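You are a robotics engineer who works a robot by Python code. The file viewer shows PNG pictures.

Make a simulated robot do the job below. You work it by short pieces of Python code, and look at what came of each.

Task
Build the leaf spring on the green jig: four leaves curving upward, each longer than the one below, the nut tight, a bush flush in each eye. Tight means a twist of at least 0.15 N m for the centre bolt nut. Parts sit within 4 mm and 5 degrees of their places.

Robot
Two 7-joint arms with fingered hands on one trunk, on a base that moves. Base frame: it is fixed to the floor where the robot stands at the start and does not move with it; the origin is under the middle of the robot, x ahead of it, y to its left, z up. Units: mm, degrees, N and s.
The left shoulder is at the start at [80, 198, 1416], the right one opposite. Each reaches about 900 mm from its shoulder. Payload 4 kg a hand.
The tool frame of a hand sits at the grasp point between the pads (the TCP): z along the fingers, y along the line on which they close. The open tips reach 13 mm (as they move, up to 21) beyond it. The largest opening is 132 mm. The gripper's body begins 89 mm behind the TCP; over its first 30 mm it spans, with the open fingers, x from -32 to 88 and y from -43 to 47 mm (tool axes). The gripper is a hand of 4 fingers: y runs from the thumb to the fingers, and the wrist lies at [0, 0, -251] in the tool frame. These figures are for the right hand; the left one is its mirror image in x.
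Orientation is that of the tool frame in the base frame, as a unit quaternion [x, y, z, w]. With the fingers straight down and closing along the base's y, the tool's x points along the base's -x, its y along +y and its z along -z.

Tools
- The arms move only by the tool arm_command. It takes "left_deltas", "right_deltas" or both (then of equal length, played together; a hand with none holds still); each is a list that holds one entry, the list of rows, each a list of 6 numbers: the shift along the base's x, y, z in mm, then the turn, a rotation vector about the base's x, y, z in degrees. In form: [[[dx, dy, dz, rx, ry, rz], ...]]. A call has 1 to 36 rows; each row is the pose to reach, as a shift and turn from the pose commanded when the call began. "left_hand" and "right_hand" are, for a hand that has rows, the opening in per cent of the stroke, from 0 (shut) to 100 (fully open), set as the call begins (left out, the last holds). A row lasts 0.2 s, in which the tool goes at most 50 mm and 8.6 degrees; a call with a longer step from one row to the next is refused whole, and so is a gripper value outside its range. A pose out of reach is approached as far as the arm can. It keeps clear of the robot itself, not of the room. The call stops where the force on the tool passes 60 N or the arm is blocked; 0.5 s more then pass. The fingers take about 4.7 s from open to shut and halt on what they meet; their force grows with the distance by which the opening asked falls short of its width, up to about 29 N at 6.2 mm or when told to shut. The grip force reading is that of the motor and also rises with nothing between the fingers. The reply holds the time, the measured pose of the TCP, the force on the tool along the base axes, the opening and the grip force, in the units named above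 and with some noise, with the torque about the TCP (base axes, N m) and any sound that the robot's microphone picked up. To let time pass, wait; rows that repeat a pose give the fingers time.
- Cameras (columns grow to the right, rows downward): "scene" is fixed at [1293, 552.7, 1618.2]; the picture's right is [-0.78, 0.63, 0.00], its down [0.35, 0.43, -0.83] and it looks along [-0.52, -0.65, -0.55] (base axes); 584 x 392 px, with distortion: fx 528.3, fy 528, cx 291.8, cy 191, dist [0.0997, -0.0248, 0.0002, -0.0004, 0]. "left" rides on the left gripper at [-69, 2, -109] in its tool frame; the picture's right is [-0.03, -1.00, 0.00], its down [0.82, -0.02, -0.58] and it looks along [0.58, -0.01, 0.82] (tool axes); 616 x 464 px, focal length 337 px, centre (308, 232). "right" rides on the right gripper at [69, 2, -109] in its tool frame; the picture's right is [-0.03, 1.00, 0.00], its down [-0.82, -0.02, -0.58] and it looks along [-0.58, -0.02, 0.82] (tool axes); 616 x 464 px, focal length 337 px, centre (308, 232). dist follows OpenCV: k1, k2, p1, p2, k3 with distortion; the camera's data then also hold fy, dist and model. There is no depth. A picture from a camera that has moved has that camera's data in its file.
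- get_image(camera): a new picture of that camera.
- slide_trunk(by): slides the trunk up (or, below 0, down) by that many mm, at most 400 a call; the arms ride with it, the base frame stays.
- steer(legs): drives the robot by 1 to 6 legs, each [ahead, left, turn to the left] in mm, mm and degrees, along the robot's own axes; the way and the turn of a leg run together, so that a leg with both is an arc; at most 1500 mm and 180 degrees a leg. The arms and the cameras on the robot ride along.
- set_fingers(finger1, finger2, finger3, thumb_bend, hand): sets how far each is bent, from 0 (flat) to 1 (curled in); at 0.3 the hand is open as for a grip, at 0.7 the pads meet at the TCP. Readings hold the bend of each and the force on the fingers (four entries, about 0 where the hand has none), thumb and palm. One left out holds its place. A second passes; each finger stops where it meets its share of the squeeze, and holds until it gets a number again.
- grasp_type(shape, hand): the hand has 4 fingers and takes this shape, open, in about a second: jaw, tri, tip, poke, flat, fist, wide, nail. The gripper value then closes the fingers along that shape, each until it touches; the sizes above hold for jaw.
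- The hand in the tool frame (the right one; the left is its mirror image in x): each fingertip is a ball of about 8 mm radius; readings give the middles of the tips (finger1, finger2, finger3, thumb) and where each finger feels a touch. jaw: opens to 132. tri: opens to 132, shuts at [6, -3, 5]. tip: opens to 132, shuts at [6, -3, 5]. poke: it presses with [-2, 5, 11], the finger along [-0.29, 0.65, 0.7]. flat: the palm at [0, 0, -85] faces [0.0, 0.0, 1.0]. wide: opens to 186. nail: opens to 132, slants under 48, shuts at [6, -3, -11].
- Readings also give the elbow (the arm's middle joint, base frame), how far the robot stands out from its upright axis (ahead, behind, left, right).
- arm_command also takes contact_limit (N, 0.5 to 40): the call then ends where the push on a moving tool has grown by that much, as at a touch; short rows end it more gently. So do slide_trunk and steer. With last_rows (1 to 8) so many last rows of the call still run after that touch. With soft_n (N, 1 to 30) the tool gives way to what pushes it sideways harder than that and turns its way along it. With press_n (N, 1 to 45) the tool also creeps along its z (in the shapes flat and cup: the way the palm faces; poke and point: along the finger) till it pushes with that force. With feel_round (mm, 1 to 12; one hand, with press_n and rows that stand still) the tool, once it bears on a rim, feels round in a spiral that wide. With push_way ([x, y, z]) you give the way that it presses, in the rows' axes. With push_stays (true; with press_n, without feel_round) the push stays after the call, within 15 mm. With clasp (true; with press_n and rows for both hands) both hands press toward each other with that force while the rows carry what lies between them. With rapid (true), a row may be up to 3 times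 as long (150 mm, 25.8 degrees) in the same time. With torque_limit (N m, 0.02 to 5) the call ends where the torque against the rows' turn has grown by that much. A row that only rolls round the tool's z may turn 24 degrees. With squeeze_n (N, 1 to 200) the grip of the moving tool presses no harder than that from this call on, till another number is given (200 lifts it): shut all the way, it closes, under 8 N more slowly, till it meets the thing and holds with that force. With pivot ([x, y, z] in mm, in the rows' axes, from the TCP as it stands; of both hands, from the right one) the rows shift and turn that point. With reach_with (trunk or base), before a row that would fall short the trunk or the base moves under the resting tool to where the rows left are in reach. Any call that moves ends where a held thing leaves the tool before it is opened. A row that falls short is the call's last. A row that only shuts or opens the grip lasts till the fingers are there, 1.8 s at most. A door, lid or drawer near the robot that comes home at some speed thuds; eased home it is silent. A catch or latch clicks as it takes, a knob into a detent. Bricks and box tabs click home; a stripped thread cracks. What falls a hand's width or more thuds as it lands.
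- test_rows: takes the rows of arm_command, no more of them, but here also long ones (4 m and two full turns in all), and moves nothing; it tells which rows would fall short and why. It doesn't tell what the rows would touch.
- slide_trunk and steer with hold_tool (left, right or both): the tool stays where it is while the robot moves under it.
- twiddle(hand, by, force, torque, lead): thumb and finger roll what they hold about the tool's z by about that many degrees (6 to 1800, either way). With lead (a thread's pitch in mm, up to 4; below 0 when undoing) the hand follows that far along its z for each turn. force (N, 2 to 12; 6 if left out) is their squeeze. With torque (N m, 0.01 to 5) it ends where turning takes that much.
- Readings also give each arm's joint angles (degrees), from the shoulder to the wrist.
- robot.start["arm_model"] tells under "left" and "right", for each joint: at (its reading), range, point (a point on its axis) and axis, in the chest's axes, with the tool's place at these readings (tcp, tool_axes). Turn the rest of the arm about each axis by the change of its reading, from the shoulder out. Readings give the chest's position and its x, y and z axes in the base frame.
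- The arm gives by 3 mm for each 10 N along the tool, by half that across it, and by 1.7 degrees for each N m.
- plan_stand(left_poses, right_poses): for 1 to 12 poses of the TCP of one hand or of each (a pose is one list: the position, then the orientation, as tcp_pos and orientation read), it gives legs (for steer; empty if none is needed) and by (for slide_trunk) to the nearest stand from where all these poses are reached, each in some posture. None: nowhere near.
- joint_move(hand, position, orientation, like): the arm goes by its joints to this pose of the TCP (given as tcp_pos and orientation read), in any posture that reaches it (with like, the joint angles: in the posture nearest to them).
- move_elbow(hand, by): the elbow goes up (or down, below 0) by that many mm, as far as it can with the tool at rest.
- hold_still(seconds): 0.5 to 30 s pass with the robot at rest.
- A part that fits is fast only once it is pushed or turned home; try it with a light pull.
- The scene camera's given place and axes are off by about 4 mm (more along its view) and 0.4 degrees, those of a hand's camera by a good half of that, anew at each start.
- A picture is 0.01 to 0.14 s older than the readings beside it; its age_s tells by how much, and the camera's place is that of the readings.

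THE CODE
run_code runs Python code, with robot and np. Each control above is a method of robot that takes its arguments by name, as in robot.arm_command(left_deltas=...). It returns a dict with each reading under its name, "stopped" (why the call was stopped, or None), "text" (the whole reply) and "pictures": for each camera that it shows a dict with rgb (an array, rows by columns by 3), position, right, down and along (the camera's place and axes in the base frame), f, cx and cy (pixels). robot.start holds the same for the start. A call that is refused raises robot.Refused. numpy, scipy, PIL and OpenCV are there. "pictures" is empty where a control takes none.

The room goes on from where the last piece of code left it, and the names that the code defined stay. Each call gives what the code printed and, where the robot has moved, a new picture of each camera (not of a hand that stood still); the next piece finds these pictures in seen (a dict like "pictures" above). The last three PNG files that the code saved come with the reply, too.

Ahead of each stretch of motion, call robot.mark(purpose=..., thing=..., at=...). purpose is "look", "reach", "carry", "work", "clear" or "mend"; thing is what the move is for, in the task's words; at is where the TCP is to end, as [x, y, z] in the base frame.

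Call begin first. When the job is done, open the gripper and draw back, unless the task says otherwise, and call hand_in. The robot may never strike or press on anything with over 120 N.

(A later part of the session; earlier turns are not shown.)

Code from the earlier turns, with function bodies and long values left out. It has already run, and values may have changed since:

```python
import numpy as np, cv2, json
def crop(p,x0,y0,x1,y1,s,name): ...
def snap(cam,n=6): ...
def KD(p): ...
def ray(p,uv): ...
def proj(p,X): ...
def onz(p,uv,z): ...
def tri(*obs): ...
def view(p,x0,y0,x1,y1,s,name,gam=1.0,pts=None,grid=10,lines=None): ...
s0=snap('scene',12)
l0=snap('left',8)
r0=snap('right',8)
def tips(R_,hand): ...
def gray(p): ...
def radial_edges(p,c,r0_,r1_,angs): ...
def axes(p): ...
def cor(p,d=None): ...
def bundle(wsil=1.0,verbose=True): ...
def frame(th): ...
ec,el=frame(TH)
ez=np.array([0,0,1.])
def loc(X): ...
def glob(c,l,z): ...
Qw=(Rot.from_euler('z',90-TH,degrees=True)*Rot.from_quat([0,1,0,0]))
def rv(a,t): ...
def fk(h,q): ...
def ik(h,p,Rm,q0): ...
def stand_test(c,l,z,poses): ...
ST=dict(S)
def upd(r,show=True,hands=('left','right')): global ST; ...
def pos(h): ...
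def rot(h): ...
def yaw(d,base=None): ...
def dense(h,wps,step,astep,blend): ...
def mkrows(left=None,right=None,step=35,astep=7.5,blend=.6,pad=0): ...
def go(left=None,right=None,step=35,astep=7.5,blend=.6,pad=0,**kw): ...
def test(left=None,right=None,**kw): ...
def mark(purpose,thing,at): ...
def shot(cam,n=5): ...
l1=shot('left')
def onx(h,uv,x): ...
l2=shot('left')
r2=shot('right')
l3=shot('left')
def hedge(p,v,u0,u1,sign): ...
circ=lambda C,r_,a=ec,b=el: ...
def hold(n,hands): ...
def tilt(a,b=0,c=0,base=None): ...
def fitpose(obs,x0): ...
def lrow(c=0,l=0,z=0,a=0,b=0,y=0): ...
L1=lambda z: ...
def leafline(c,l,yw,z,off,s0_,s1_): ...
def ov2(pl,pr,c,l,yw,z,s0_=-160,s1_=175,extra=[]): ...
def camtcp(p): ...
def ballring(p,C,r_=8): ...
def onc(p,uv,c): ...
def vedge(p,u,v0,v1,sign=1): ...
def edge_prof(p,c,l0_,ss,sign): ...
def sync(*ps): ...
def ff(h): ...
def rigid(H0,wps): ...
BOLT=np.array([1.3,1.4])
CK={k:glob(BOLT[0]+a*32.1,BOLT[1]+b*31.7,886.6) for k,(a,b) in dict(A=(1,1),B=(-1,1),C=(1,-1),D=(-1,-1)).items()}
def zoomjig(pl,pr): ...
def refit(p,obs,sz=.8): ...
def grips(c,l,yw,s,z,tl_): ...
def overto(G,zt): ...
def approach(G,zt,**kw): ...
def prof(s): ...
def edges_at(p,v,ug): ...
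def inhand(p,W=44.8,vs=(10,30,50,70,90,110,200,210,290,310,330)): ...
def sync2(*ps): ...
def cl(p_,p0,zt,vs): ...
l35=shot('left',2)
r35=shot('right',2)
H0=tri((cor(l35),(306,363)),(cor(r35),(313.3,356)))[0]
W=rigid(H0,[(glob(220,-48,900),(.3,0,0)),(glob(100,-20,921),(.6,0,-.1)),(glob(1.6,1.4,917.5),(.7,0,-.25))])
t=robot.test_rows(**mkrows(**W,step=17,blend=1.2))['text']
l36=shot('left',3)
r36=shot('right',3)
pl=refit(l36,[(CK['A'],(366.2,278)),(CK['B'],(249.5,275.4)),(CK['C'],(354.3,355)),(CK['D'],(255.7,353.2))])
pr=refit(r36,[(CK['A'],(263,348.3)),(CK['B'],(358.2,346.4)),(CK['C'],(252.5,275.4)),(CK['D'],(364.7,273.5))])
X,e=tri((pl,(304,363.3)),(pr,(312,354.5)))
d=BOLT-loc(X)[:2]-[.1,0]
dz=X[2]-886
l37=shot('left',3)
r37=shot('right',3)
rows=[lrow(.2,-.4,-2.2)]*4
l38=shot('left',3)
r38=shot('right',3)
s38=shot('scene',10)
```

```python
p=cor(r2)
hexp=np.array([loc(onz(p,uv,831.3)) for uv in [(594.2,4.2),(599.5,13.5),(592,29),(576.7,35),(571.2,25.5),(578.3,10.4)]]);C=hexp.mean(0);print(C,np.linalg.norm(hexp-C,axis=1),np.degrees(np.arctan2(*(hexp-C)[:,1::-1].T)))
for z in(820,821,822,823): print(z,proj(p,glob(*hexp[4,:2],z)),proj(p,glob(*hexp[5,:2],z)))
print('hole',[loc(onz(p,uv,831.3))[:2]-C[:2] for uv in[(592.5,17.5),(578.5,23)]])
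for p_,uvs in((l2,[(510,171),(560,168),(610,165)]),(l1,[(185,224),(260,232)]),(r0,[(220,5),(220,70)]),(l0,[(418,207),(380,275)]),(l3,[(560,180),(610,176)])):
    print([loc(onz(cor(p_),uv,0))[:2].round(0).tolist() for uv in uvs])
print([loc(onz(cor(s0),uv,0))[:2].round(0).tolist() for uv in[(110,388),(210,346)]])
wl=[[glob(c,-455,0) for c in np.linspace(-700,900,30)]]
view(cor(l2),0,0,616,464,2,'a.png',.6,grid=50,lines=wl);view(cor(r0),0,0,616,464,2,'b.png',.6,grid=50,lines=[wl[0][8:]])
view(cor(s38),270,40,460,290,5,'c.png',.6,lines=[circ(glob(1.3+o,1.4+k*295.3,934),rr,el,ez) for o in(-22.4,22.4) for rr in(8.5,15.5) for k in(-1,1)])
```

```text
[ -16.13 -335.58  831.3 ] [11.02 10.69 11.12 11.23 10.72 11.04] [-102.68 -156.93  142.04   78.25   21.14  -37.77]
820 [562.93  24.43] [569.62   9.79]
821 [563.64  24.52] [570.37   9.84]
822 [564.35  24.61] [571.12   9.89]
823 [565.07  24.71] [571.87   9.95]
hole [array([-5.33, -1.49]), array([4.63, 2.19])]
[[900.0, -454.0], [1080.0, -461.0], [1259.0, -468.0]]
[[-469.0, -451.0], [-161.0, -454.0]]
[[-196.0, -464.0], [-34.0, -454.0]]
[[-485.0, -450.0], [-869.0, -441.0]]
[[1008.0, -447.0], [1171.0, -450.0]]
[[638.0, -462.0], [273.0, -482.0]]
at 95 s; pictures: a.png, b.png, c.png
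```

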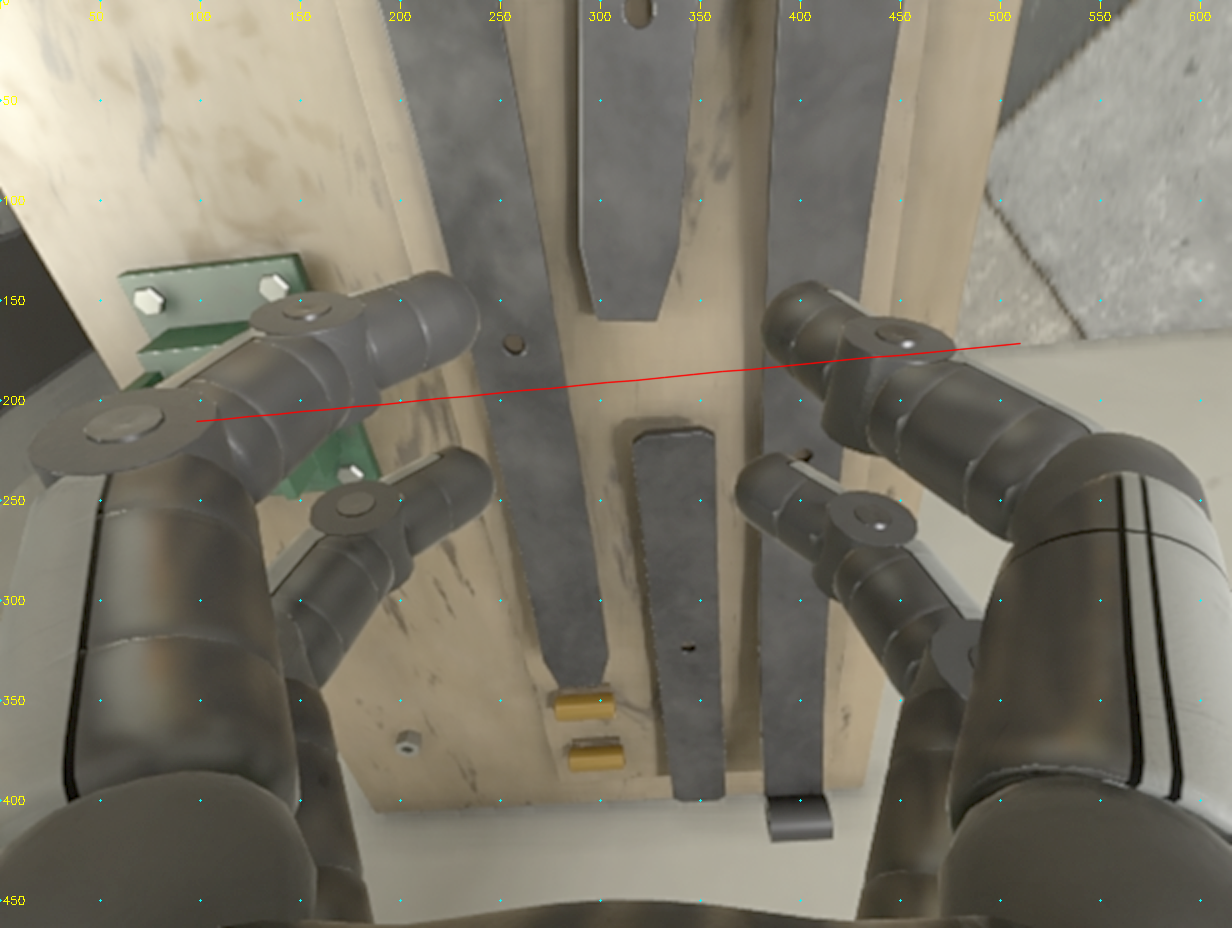

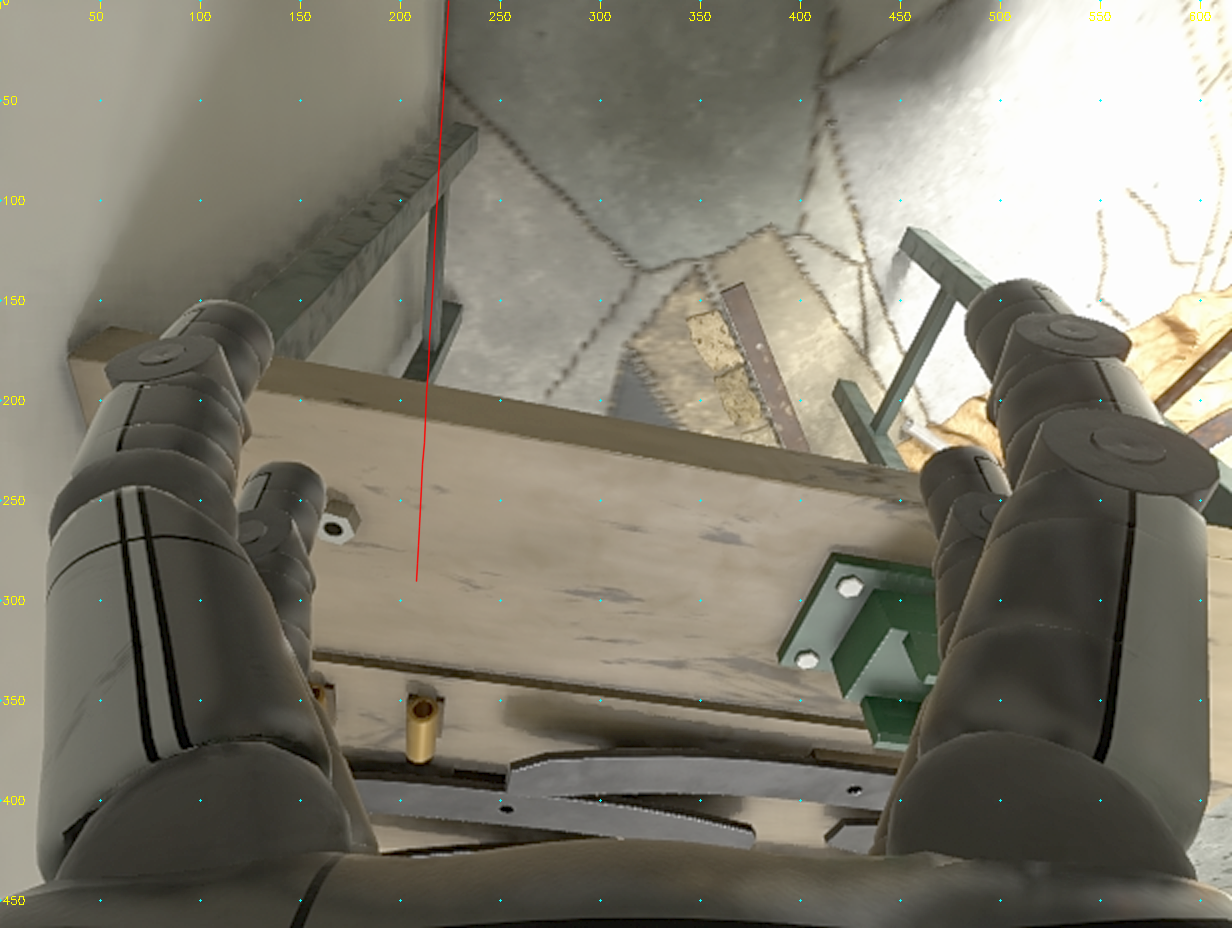

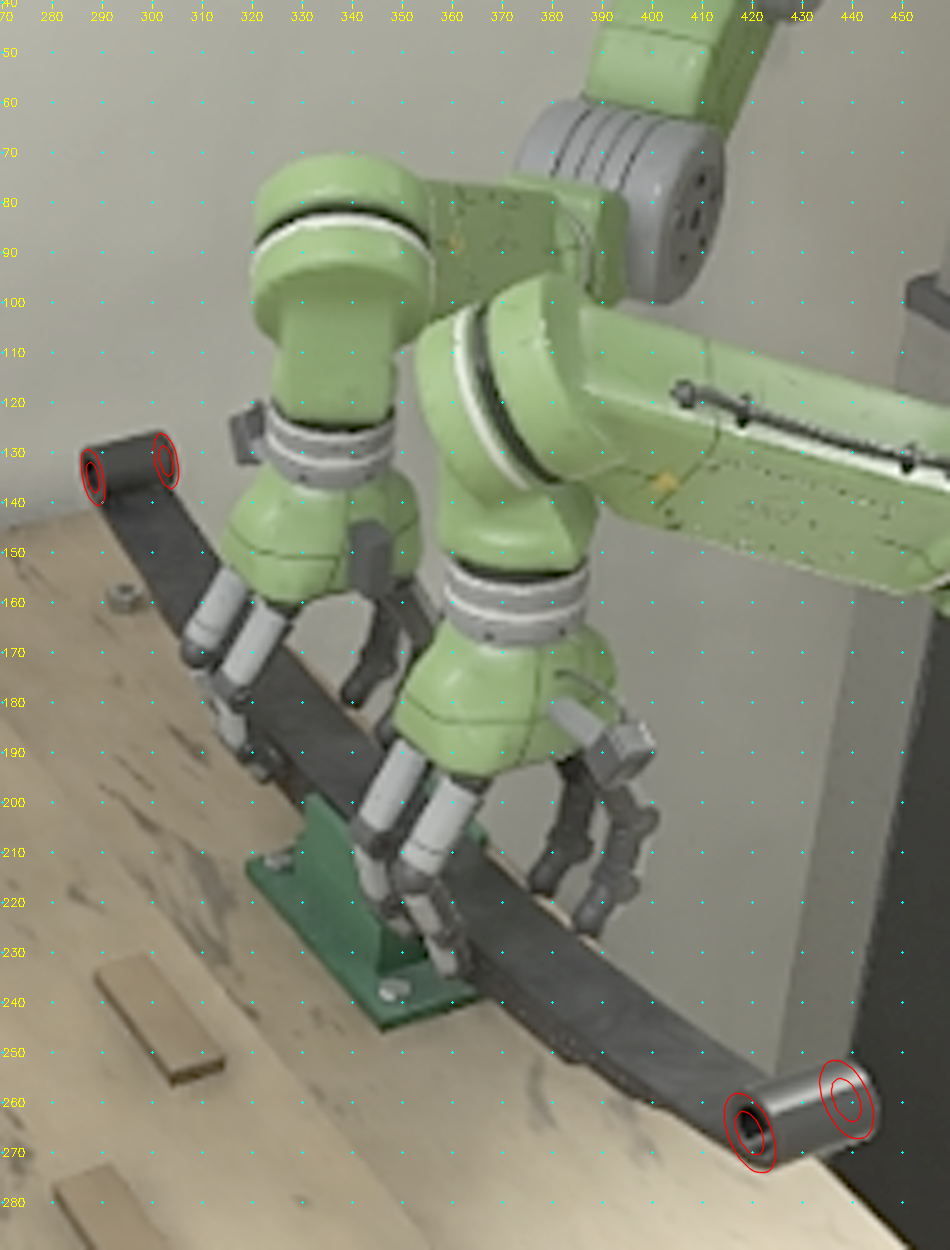

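```python
Lw=[(glob(0,93,912),tilt(2)),(glob(1,140,928),Qw),(glob(1,155,930),Qw)]
Rw=[(glob(0,-89,912),tilt(-1)),(glob(25,-130,935),Qw),(glob(85,-215,935),Qw)]
t=robot.test_rows(**mkrows(Lw,Rw))['text'];print(t[:60]);assert t.startswith('every')
mark('reach','centre bolt nut',glob(-16,-340,835))
r=go(Lw,Rw,step=28)
r=upd(robot.grasp_type(hand='right',shape='tip'),hands=['right']);print(ST['right_fingertips'],ST['right_bend'])
```

```text
every row is in reach
left fingertips at the last pose, as n
t 97.1 stopped None {"left joints allow a turn about the tool's z of": [110.0, -240.0], "right joints allow a turn about the tool's z of": [240.0, -120.0]}
  left [  2.   156.42 930.7 ] rot [ 0.07  0.09 -0.16] F [ 0.25  0.26 -0.4 ] T [0.   0.03 0.01] w 56.1 g 0.1 [0.1, 0.0, 0.0, 0.0, 0.1, 0.0]
  right [  83.68 -214.45  934.3 ] rot [0.14 0.18 0.08] F [ 0.06 -0.7   0.2 ] T [-0.02  0.01  0.03] w 54.8 g 0.1 [0.1, 0.0, 0.1, 0.0, 0.1, 0.0]
t 98.0 stopped None {}
  right [  83.96 -214.79  934.  ] rot [-0.02  0.16  0.  ] F [-0.29 -0.07  0.  ] T [0.01 0.01 0.  ] w 124.1 g 0.0 [0.0, 0.1, 0.0, 0.0, 0.0, 0.1]
[[18.0, 72.7, 5.2], [-18.2, 72.8, 5.3], [-18.0, -73.2, 6.2], [19.4, -73.2, 4.5]] [0.31, 0.3, 0.31, 0.33]
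at 98 s; pictures: scene, right, left
```

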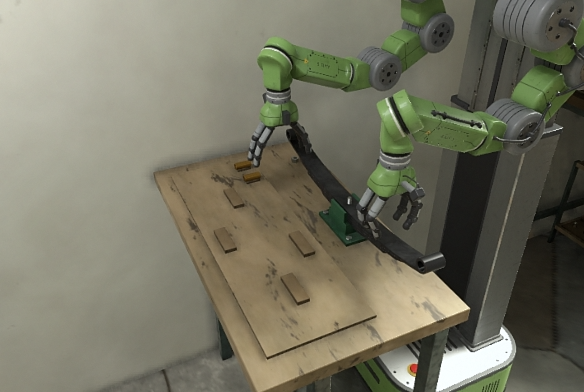

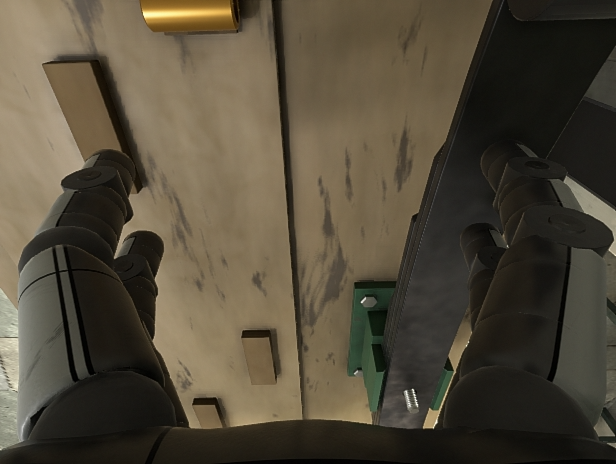

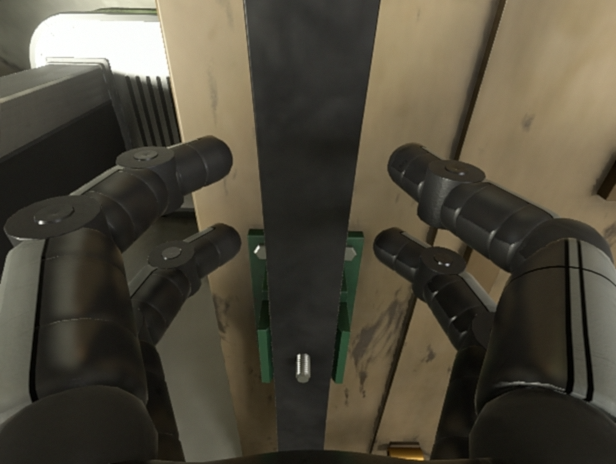

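```python
Rw=[(glob(125,-235,934),Qw),(glob(125,-335,925),Qw)]
t=robot.test_rows(**mkrows(None,Rw))['text'];print(t[:60]);assert t.startswith('every')
r=go(None,Rw,step=10,right_hand=23)
print(ST['right_fingertips'],ST['right_bend'])
r39=shot('right');l39=shot('left');s39=shot('scene',10)
view(cor(s39),200,60,320,180,9,'c.png',.6)
view(cor(r39),0,0,616,464,2,'a.png',.55,grid=20)
```

```text
every row is in reach
right fingertips at the last pose, as 
t 101.7 stopped None {"right joints allow a turn about the tool's z of": [260.0, -110.0]}
  right [ 126.84 -337.8   925.2 ] rot [0.14 0.18 0.  ] F [0.64 0.77 0.3 ] T [ 0.02 -0.03  0.01] w 30.5 g 0.1 [0.0, 0.0, 0.0, 0.0, 0.0, 0.0]
[[17.6, 22.9, 5.5], [-18.2, 22.8, 4.9], [-18.2, -22.8, 5.0], [18.4, -22.8, 5.3]] [0.61, 0.61, 0.61, 0.61]
at 102 s; pictures: scene, right, c.png, a.png
```

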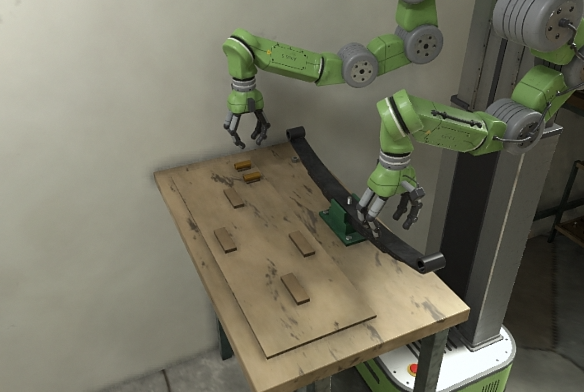

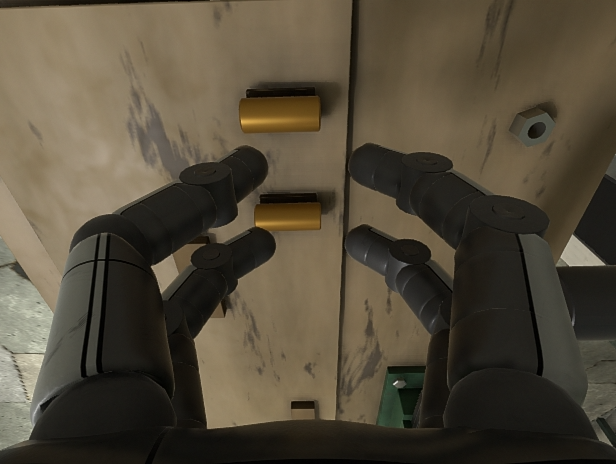

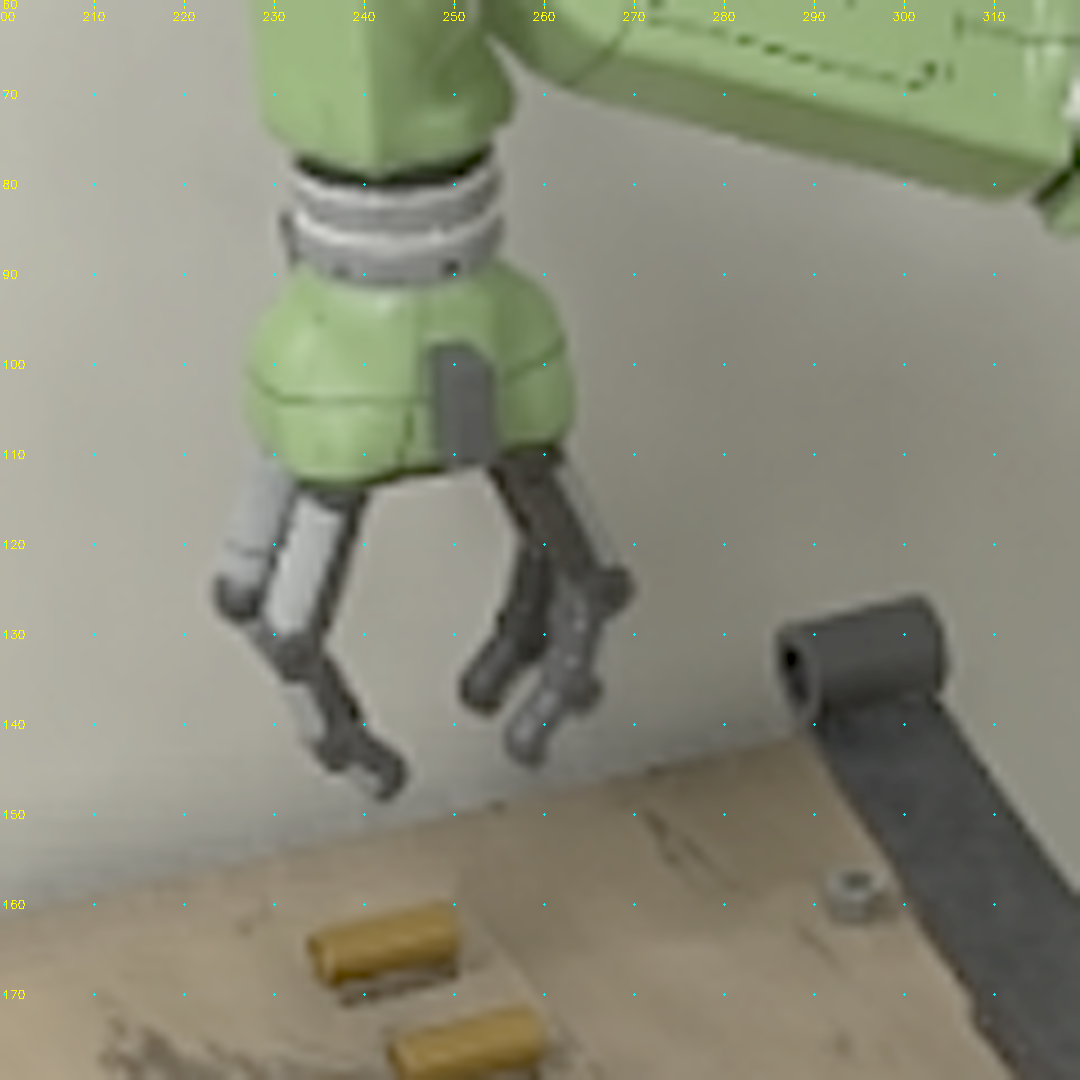

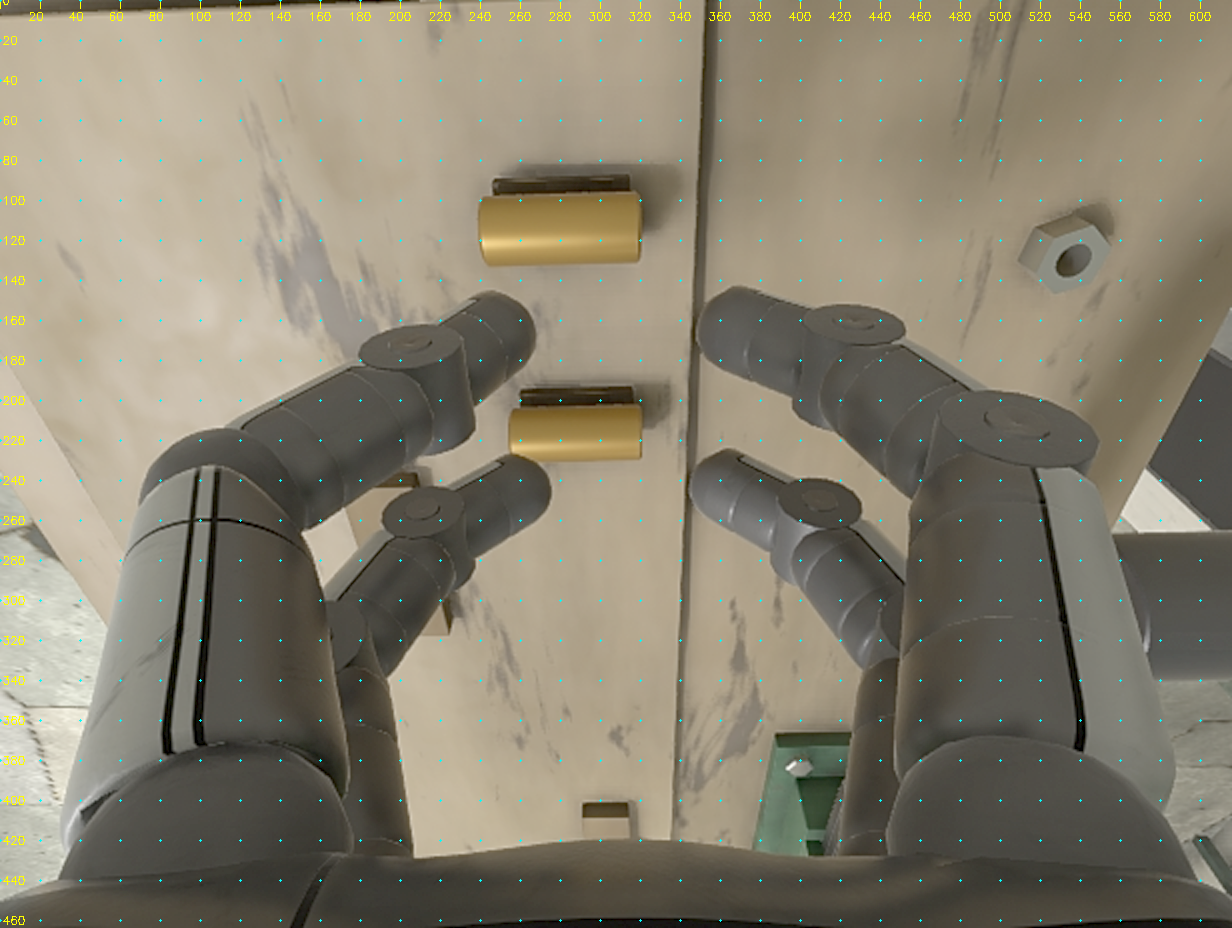

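```python
p=cor(r39)
print('nut',loc(onz(p,(536.8,129.5),831.3)),'table end',loc(onz(p,(20,5),820.5)),loc(onz(p,(200,1),820.5)))
print('eye',[loc(onc(p,uv,23.7)) for uv in[(572,266),(575,340)]])
NUT=glob(-16.1,-335.5,826);Rn=yaw(-9.5)
def tcp_for(X,Rq,tool): return np.array(X)-Rq.apply(tool)
Tn=tcp_for(NUT,Rn,[-18,0,0]);print(loc(Tn))
Rw=[(glob(85,-352,880),yaw(-5)),(glob(45,-353.5,860),Rn),(np.r_[Tn[:2],851],Rn)]
t=robot.test_rows(**mkrows(None,Rw))['text'];print(t)
view(p,220,70,350,250,7,'a.png',.55,lines=[circ(glob(c,l,840),8.7,el,ez) for c in(119.5,164) for l in(-281.5,-346)])
view(p,480,80,616,360,4,'b.png',.55,lines=[circ(glob(1.3+o,1.4-295.3,934),rr,el,ez) for o in(-22.4,0,22.4) for rr in(15.5,)]+[[glob(*a) for a in np.r_[hexp,hexp[:1]]]])
```

```text
nut [ -17.48 -334.87  831.3 ] table end [ 275.68 -406.48  820.5 ] [ 179.95 -405.71  820.5 ]
eye [array([  23.7 , -319.41,  939.83]), array([  23.7 , -296.58,  956.85])]
[ -19.07 -353.25  826.  ]
every row is in reach
right fingertips at the last pose, as now bent (base frame): [[417.0, -524.0, 847.0], [431.0, -491.0, 847.0], [473.0, -509.0, 847.0], [459.0, -543.0, 847.0]]
at 102 s; pictures: scene, a.png, b.png
```

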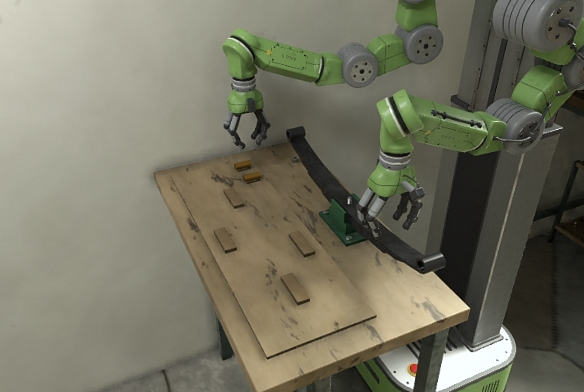

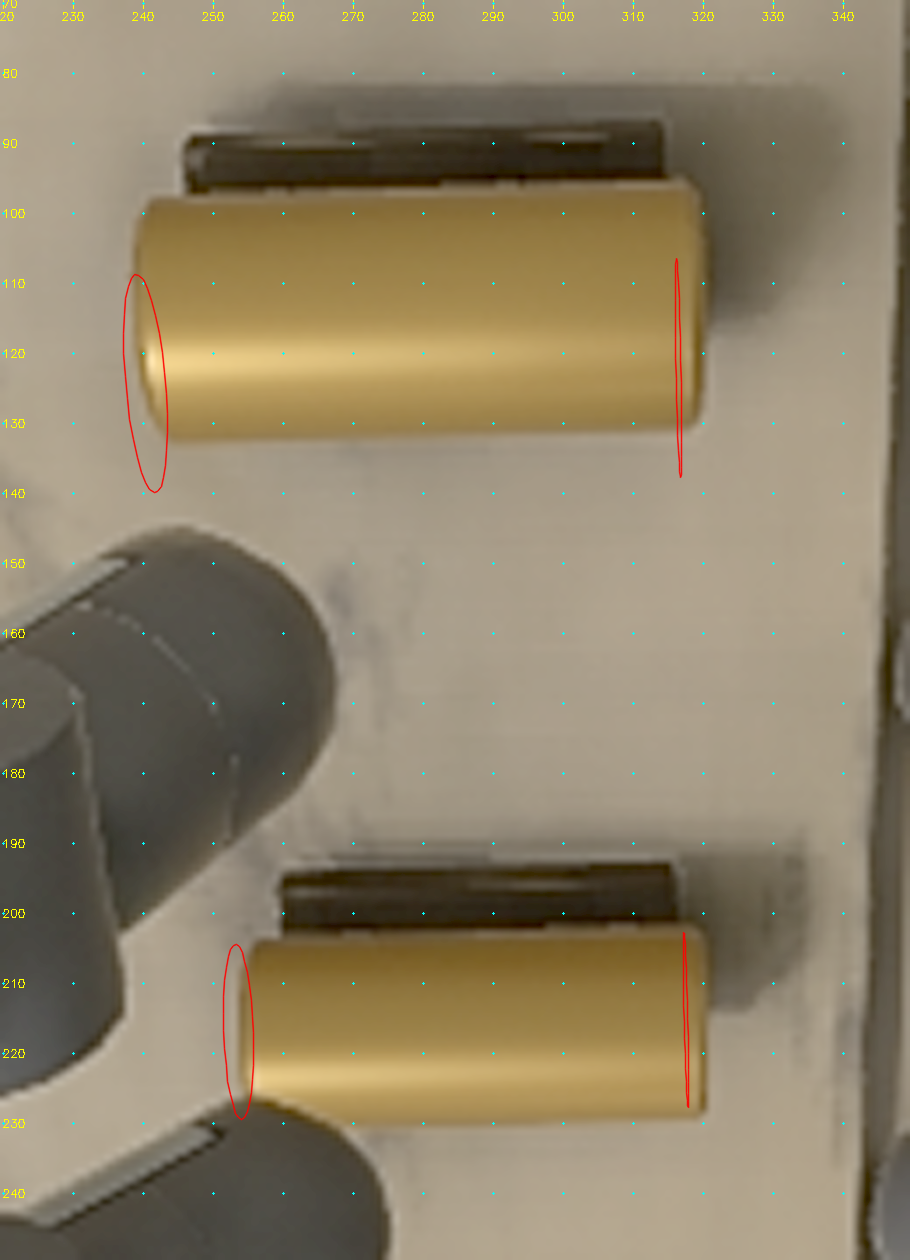

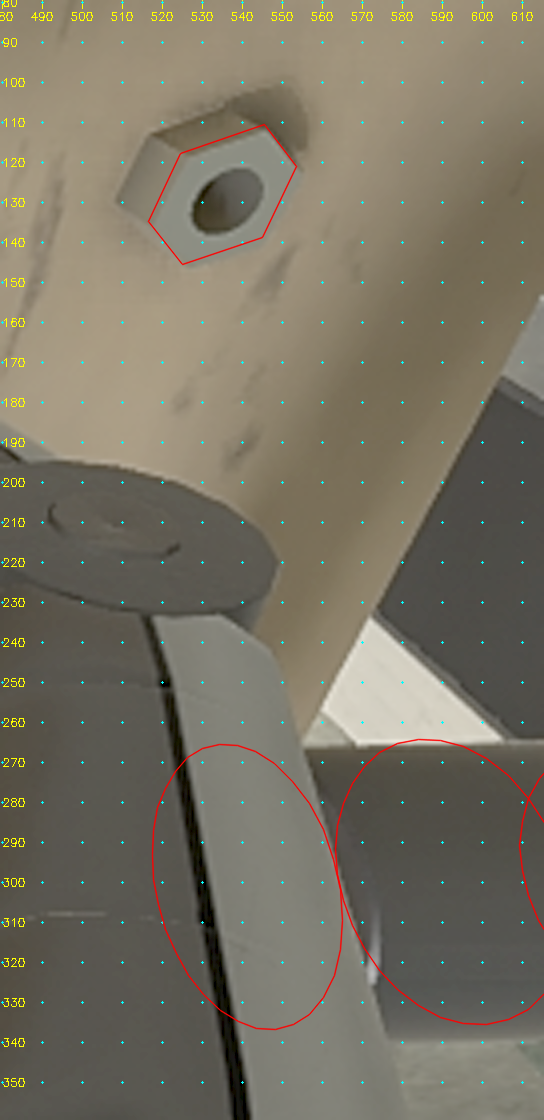

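```python
r=go(None,[(glob(95,-352,885),Qw),(glob(72,-354,862),Qw)],step=22)
r=go(None,[(glob(20,-354,853),yaw(-2)),(glob(-19.6,-353.2,850),Rn)],step=12,contact_limit=4)
r40=shot('right');sync2(r40);p=cor(r40)
T=tips(ST,'right');T[:,2]=831.3
view(p,200,110,420,310,6,'a.png',.55,lines=[[glob(*a) for a in np.r_[hexp,hexp[:1]]]]+[circ(t,8) for t in T])
```

```text
t 103.7 stopped None {"right joints allow a turn about the tool's z of": [260.0, -110.0]}
  right [  71.   -353.68  863.2 ] rot [-0.02  0.16  0.  ] F [ 0.38 -0.32 -0.5 ] T [ 0.01 -0.01 -0.01] w 30.5 g 0.0 [0.0, 0.0, 0.0, 0.0, 0.0, 0.0]
t 107.7 stopped stopped in row 8 (right hand): the arm was blocked (arm near the robot's body); the commanded pose is now the measured one {"right joints allow a turn about the tool's z of": [260.0, 0.0], 'stops so far': 1, 'stopped in row 8 (right hand)': "the arm was blocked (arm near the robot's body); the commanded pose is now the measured one"}
  right [   1.88 -350.51  852.6 ] rot [-0.1  -0.5  -5.56] F [-0.07  0.29 -0.5 ] T [-0.02 -0.    0.  ] w 30.5 g 0.0 [0.1, 0.0, 0.0, 0.0, 0.0, 0.1]
sync right [   1.99 -351.18  852.6 ] [-0.21 -0.46 -5.43]
at 108 s; pictures: scene, right, a.png
```

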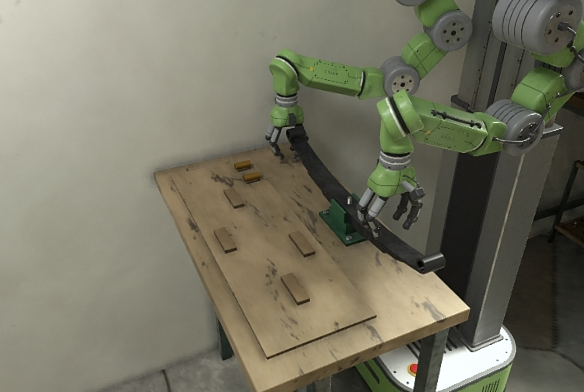

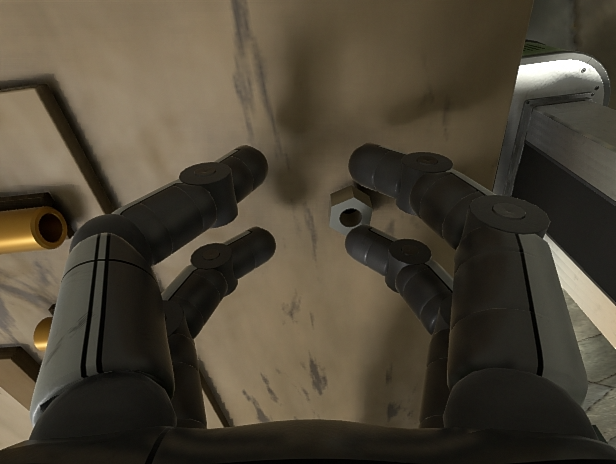

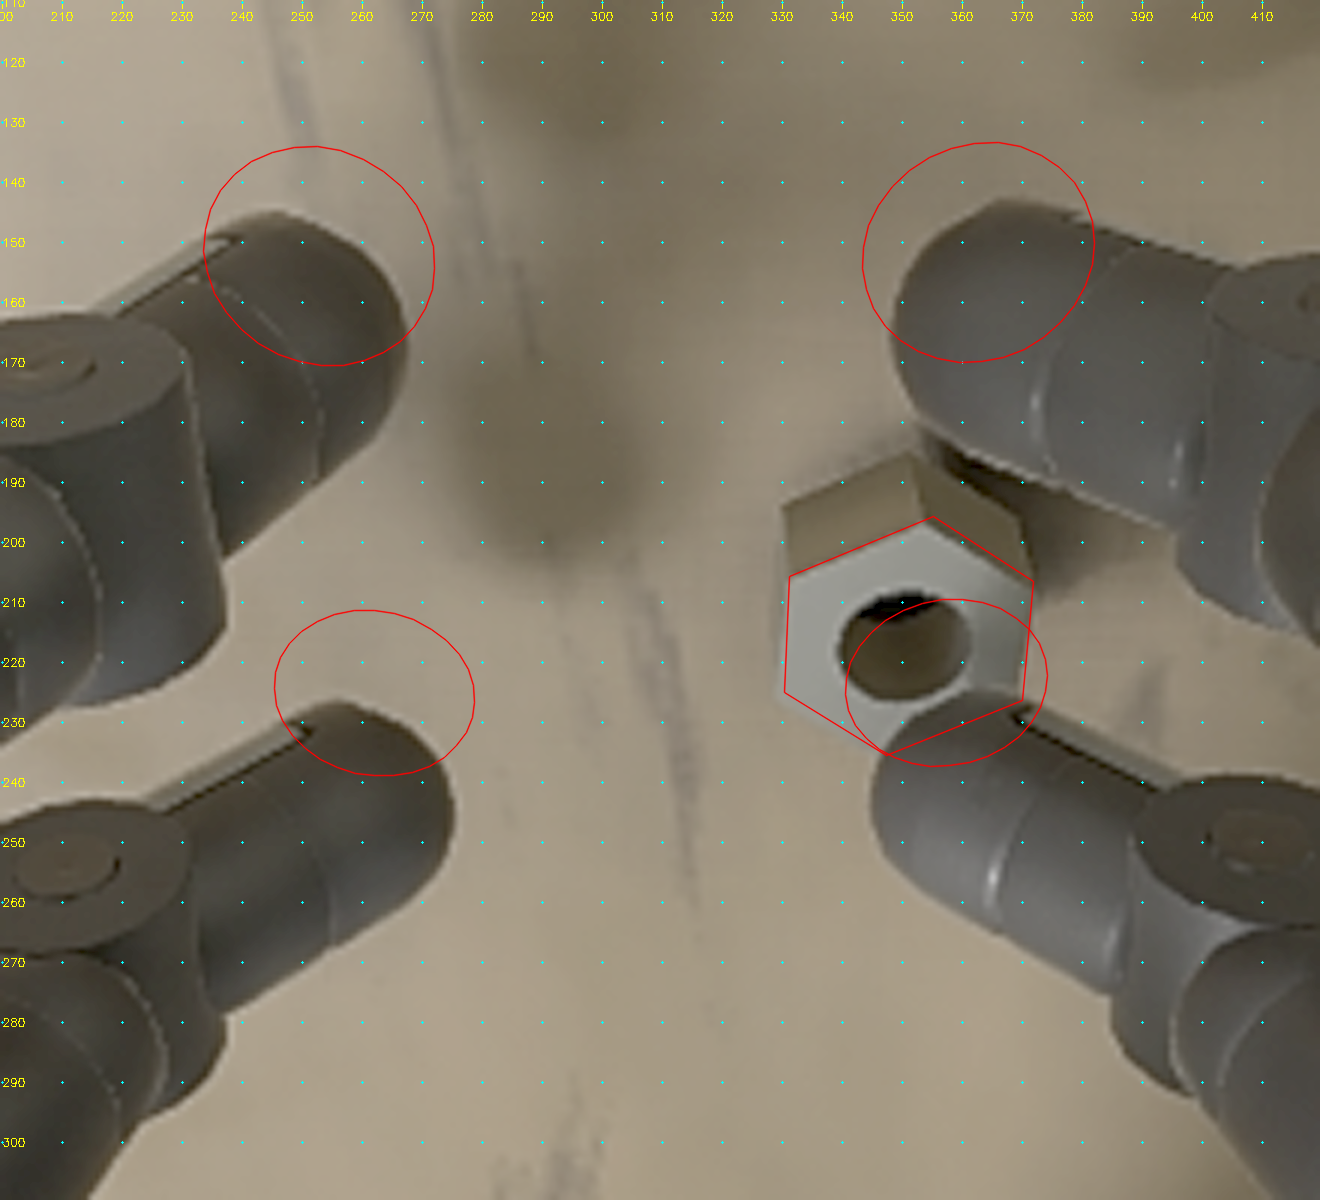

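```python
q=np.array(ST['right_joint angles']);print(q,fk('right',q)[2].round(0),ST['chest position'],ST['stands out'])
print(robot.test_rows(**mkrows(None,[(glob(-19.6,-353.2,850),Rn),(glob(-19.6,-353.2,833),Rn)]))['text'])
def stand2(c,l,z,h,PP,q=None):
    C=glob(c,l,z);B=np.stack([ec,el,ez],1);q=np.array(ST[h+'_joint angles']) if q is None else q
    for p_,R_ in PP:
        q,e=ik(h,B.T@(p_-C),B.T@R_.as_matrix(),q);k=fk(h,q)[2];print(h,loc(p_).round(0),round(e,1),q.round(0),'j3',k[2].round(0),'elbow',k[3].round(0))
for st in[(-356,-46,1380),(-400,-46,1322),(-400,-46,1370)]:
    print(st);stand2(*st,'right',[(glob(-19,-353,833),Rn),(glob(19,1,912),yaw(-90)),(glob(1,19,912),yaw(-170)),(glob(125,-330,846),yaw(-90)),(glob(-55,-294,939),yaw(-90)),(glob(-15,-294,939),yaw(-90))])
```

```text
[ 21.3 -42.9  70.7  76.7 132.3 131.1 -63.3] [[  77. -196.  100.]
 [  77. -196.    1.]
 [ -29. -155. -123.]
 [  74. -195. -254.]
 [ 170. -232. -264.]
 [ 357. -305. -212.]
 [ 358. -306. -282.]] [184.0, -140.9, 1317.0] [434.0, 275.0, 293.0, 402.0]
every row is in reach
right fingertips at the last pose, as now bent (base frame): [[416.0, -526.0, 827.0], [430.0, -493.0, 827.0], [472.0, -511.0, 827.0], [458.0, -545.0, 827.0]]
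(-356, -46, 1380)
right [ -19. -353.  833.] 0.0 [ 23. -41.  58.  76. 142. 114. -51.] j3 [ -23. -153. -127.] elbow [  55. -187. -277.]
right [ 19.   1. 912.] 0.0 [-39. -12.  45.  77. 125. 142.  74.] j3 [  50. -219. -164.] elbow [ 144. -143. -286.]
right [  1.  19. 912.] 0.0 [-43.  -5.  30.  88. 119. 149. 152.] j3 [  66. -207. -167.] elbow [ 142. -136. -304.]
right [ 125. -330.  846.] 0.0 [ 12.  -2.  30.  71. 137. 124.  35.] j3 [  72. -195. -167.] elbow [ 181. -219. -298.]
right [ -55. -294.  939.] 0.0 [ 13. -49.  58. 104. 121. 146.  18.] j3 [ -46. -168. -110.] elbow [  12. -181. -270.]
right [ -15. -294.  939.] 0.0 [ 11. -42.  59.  95. 120. 148.  19.] j3 [ -32. -175. -125.] elbow [  51. -191. -275.]
(-400, -46, 1322)
right [ -19. -353.  833.] 0.0 [ 20. -35.  65.  72. 135. 127. -56.] j3 [ -14. -163. -136.] elbow [  93. -202. -265.]
right [ 19.   1. 912.] 0.0 [-35.  -2.  44.  76. 108. 162.  53.] j3 [  72. -200. -167.] elbow [ 185. -120. -268.]
right [  1.  19. 912.] 0.0 [-39.  -4.  45.  76. 108. 162. 137.] j3 [  69. -203. -167.] elbow [ 178. -116. -268.]
right [ 125. -330.  846.] 0.0 [ 11.   2.  42.  59. 133. 130.  32.] j3 [  84. -198. -167.] elbow [ 226. -225. -261.]
right [ -55. -294.  939.] 0.0 [ 11. -53.  83.  85. 115. 153.  14.] j3 [ -55. -171. -100.] elbow [  58. -193. -227.]
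right [ -15. -294.  939.] 0.0 [ 10. -43.  83.  75. 115. 154.  15.] j3 [ -36. -177. -122.] elbow [  97. -200. -228.]
(-400, -46, 1370)
right [ -19. -353.  833.] 0.0 [ 20. -32.  58.  70. 141. 117. -50.] j3 [  -6. -166. -142.] elbow [  92. -202. -278.]
right [ 19.   1. 912.] 0.0 [-35.  -4.  43.  71. 125. 142.  70.] j3 [  67. -204. -167.] elbow [ 175. -127. -276.]
right [  1.  19. 912.] 0.0 [-39.   1.  29.  82. 119. 149. 148.] j3 [  81. -194. -167.] elbow [ 172. -120. -293.]
right [ 125. -330.  846.] 0.0 [ 11.   8.  27.  64. 138. 122.  37.] j3 [ 100. -201. -166.] elbow [ 224. -225. -283.]
right [ -55. -294.  939.] 0.0 [ 11. -43.  64.  93. 119. 149.  18.] j3 [ -35. -174. -122.] elbow [  56. -192. -267.]
right [ -15. -294.  939.] 0.0 [ 10. -34.  63.  85. 118. 150.  19.] j3 [ -16. -181. -138.] elbow [  95. -199. -268.]
at 108 s; pictures: scene
```

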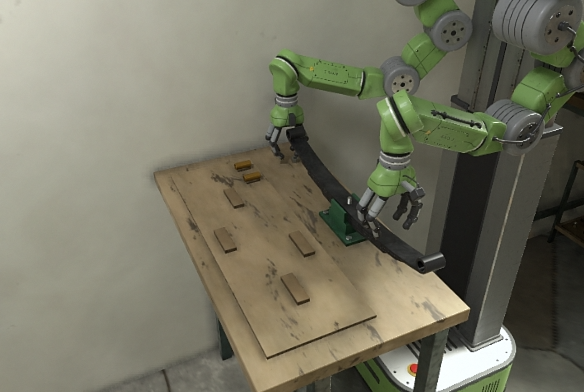

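```python
r=upd(robot.steer(legs=[[-70,0,0]],hold_tool='both',contact_limit=6));print(ST['right_joint angles'],loc(ST['chest position']))
assert r['stopped'] is None
r=go(None,[(glob(-18.8,-353,848),Rn)],step=8,contact_limit=4)
r41=shot('right');sync2(r41);p=cor(r41)
T=tips(ST,'right');T[:,2]=831.3
view(p,200,110,420,310,6,'a.png',.55,lines=[[glob(*a) for a in np.r_[hexp,hexp[:1]]]]+[circ(t,8) for t in T])
```

```text
t 109.9 stopped None {'stops so far': 1}
  left [  2.48 155.3  930.6 ] rot [ 0.14  0.18 -0.16] F [-0.09  0.8  -0.7 ] T [-0.    0.01  0.02] w 56.1 g 0.0 [0.0, 0.0, 0.1, 0.0, 0.0, 0.0]
  right [   3.95 -352.28  851.1 ] rot [-0.1  -0.5  -5.56] F [0.03 0.32 0.4 ] T [-0.01  0.03  0.02] w 30.5 g 0.1 [0.0, 0.0, 0.0, 0.0, 0.0, 0.0]
[17.4, -26.2, 66.6, 64.1, 132.3, 131.1, -59.4] [-429.37  -46.68 1316.2 ]
t 111.4 stopped None {"right joints allow a turn about the tool's z of": [250.0, -120.0], 'stops so far': 1}
  right [ -19.38 -353.62  847.7 ] rot [ 0.16  0.02 -9.6 ] F [-0.14  0.17 -0.4 ] T [-0.03 -0.03  0.03] w 30.5 g 0.0 [0.0, 0.1, 0.0, 0.1, 0.0, 0.0]
sync right [ -19.97 -353.29  848.23] [ 0.15  0.07 -9.27]
at 111 s; pictures: scene, right, a.png
```

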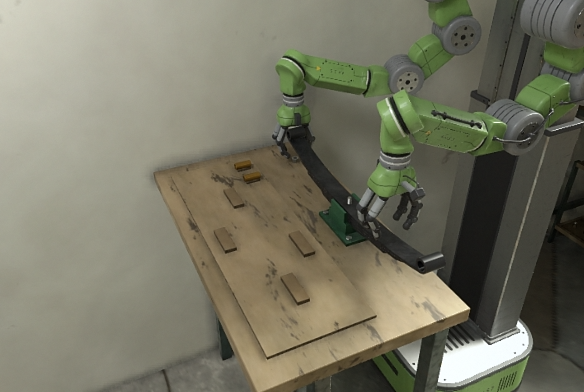

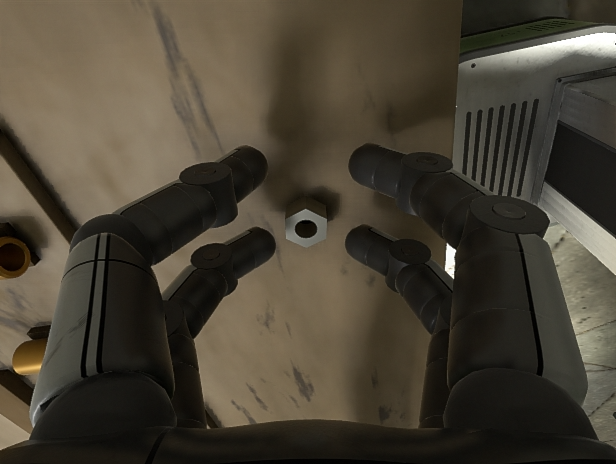

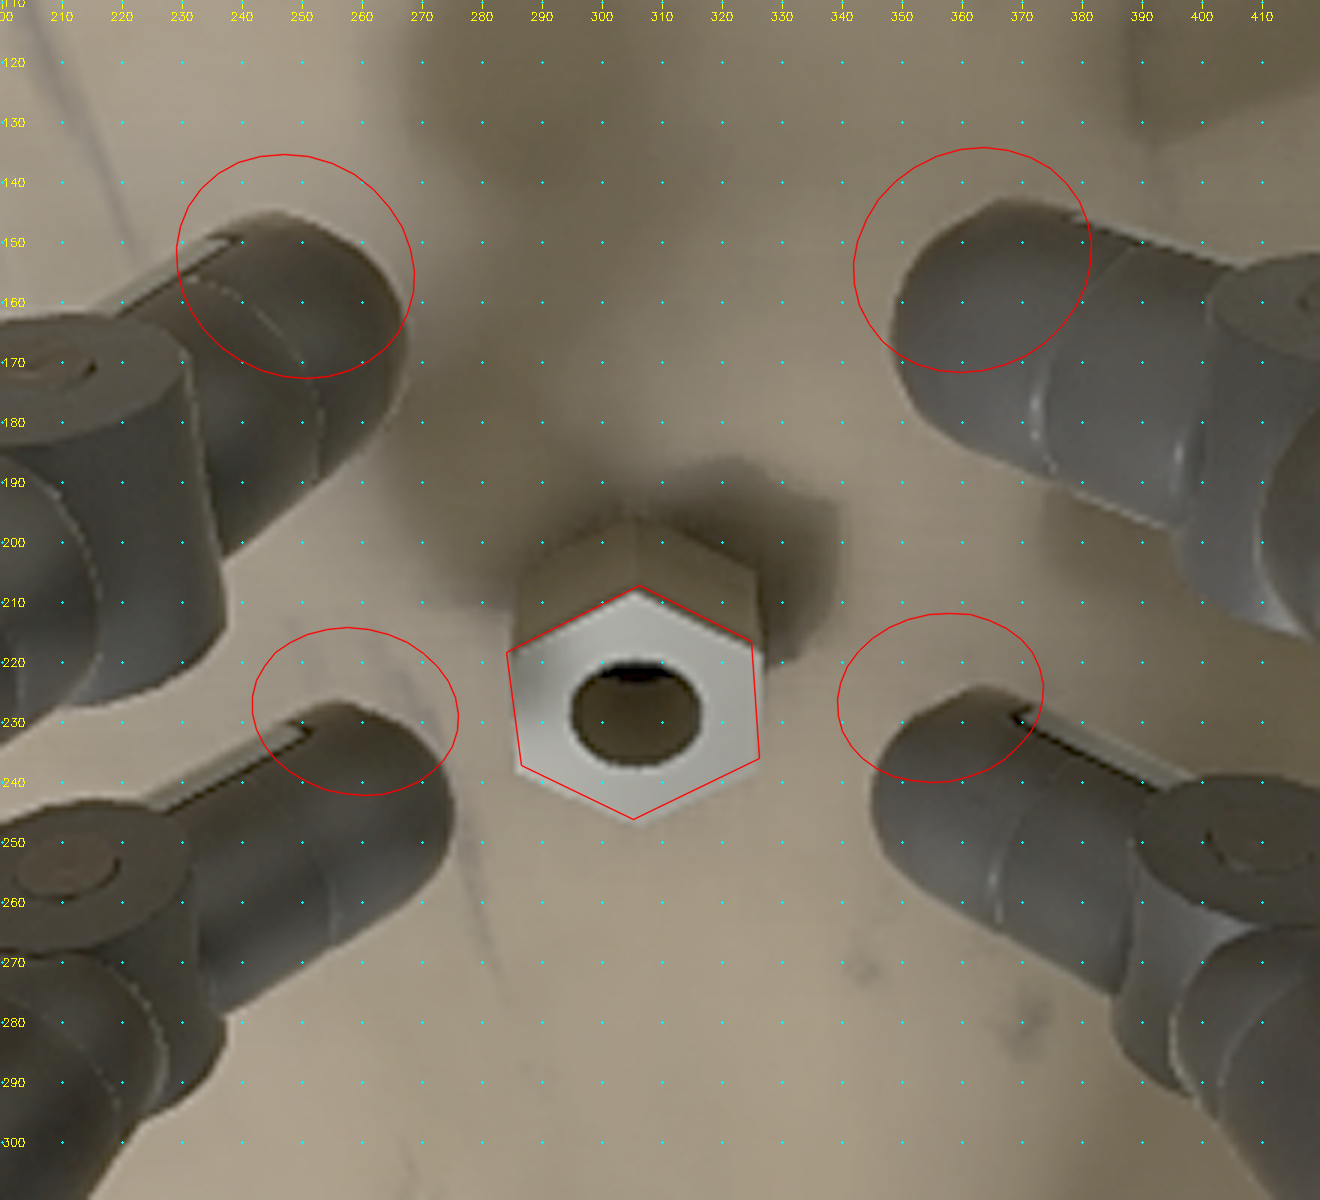

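```python
rows=[lrow(.8,.6,-z) for z in(4,8,11,13,14.5,16)]
r=upd(robot.arm_command(right_deltas=[rows],contact_limit=2),hands=['right'])
r42=shot('right',2)
r=upd(robot.arm_command(**hold(2,['right']),right_hand=10,squeeze_n=8),hands=['right']);print(ST['right_fingertips'],ST['right_bend'])
r43=shot('right')
view(cor(r42),200,110,420,310,4,'a.png',.55);view(cor(r43),200,110,420,310,6,'b.png',.55)
```

```text
t 113.4 stopped stopped in row 6 (right hand): the force on the tool changed by as much as was asked; the commanded pose now lies on the row's line, as far along as the tool got {"right joints allow a turn about the tool's z of": [240.0, -120.0], 'stops so far': 1, 'stopped in row 6 (right hand)': "the force on the tool changed by as much as was asked; the commanded pose now lies on the row's line, as far along as the tool got"}
  right [ -18.48 -351.76  834.1 ] rot [ 0.14  0.18 -9.44] F [-0.58 -0.14  0.5 ] T [ 0.01 -0.03 -0.01] w 30.5 g 0.0 [0.0, 0.0, 0.0, 0.1, 0.0, 0.1]
t 115.1 stopped None {'left_mean force': [-0.03, -0.05, -0.02], 'right_mean force': [0.06, 0.17, 0.96], 'right_touch': [None, [-18.2, 10.5, 7.6], [-18.6, -12.2, 10.1], None], "right joints allow a turn about the tool's z of": [240.0, -120.0], 'stops so far': 1}
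  right [ -18.42 -352.46  836.1 ] rot [ 0.16  0.02 -9.44] F [ 0.17 -0.27  2.2 ] T [ 0.03 -0.01 -0.02] w 13.3 g 0.0 [0.0, 1.7, 2.3, 0.1, 0.0, 0.0]
[[18.4, 14.6, 5.3], [-18.3, 16.2, 5.7], [-17.3, -15.4, 6.2], [19.1, -15.2, 4.9]] [0.66, 0.65, 0.65, 0.66]
at 115 s; pictures: scene, right, a.png, b.png
```

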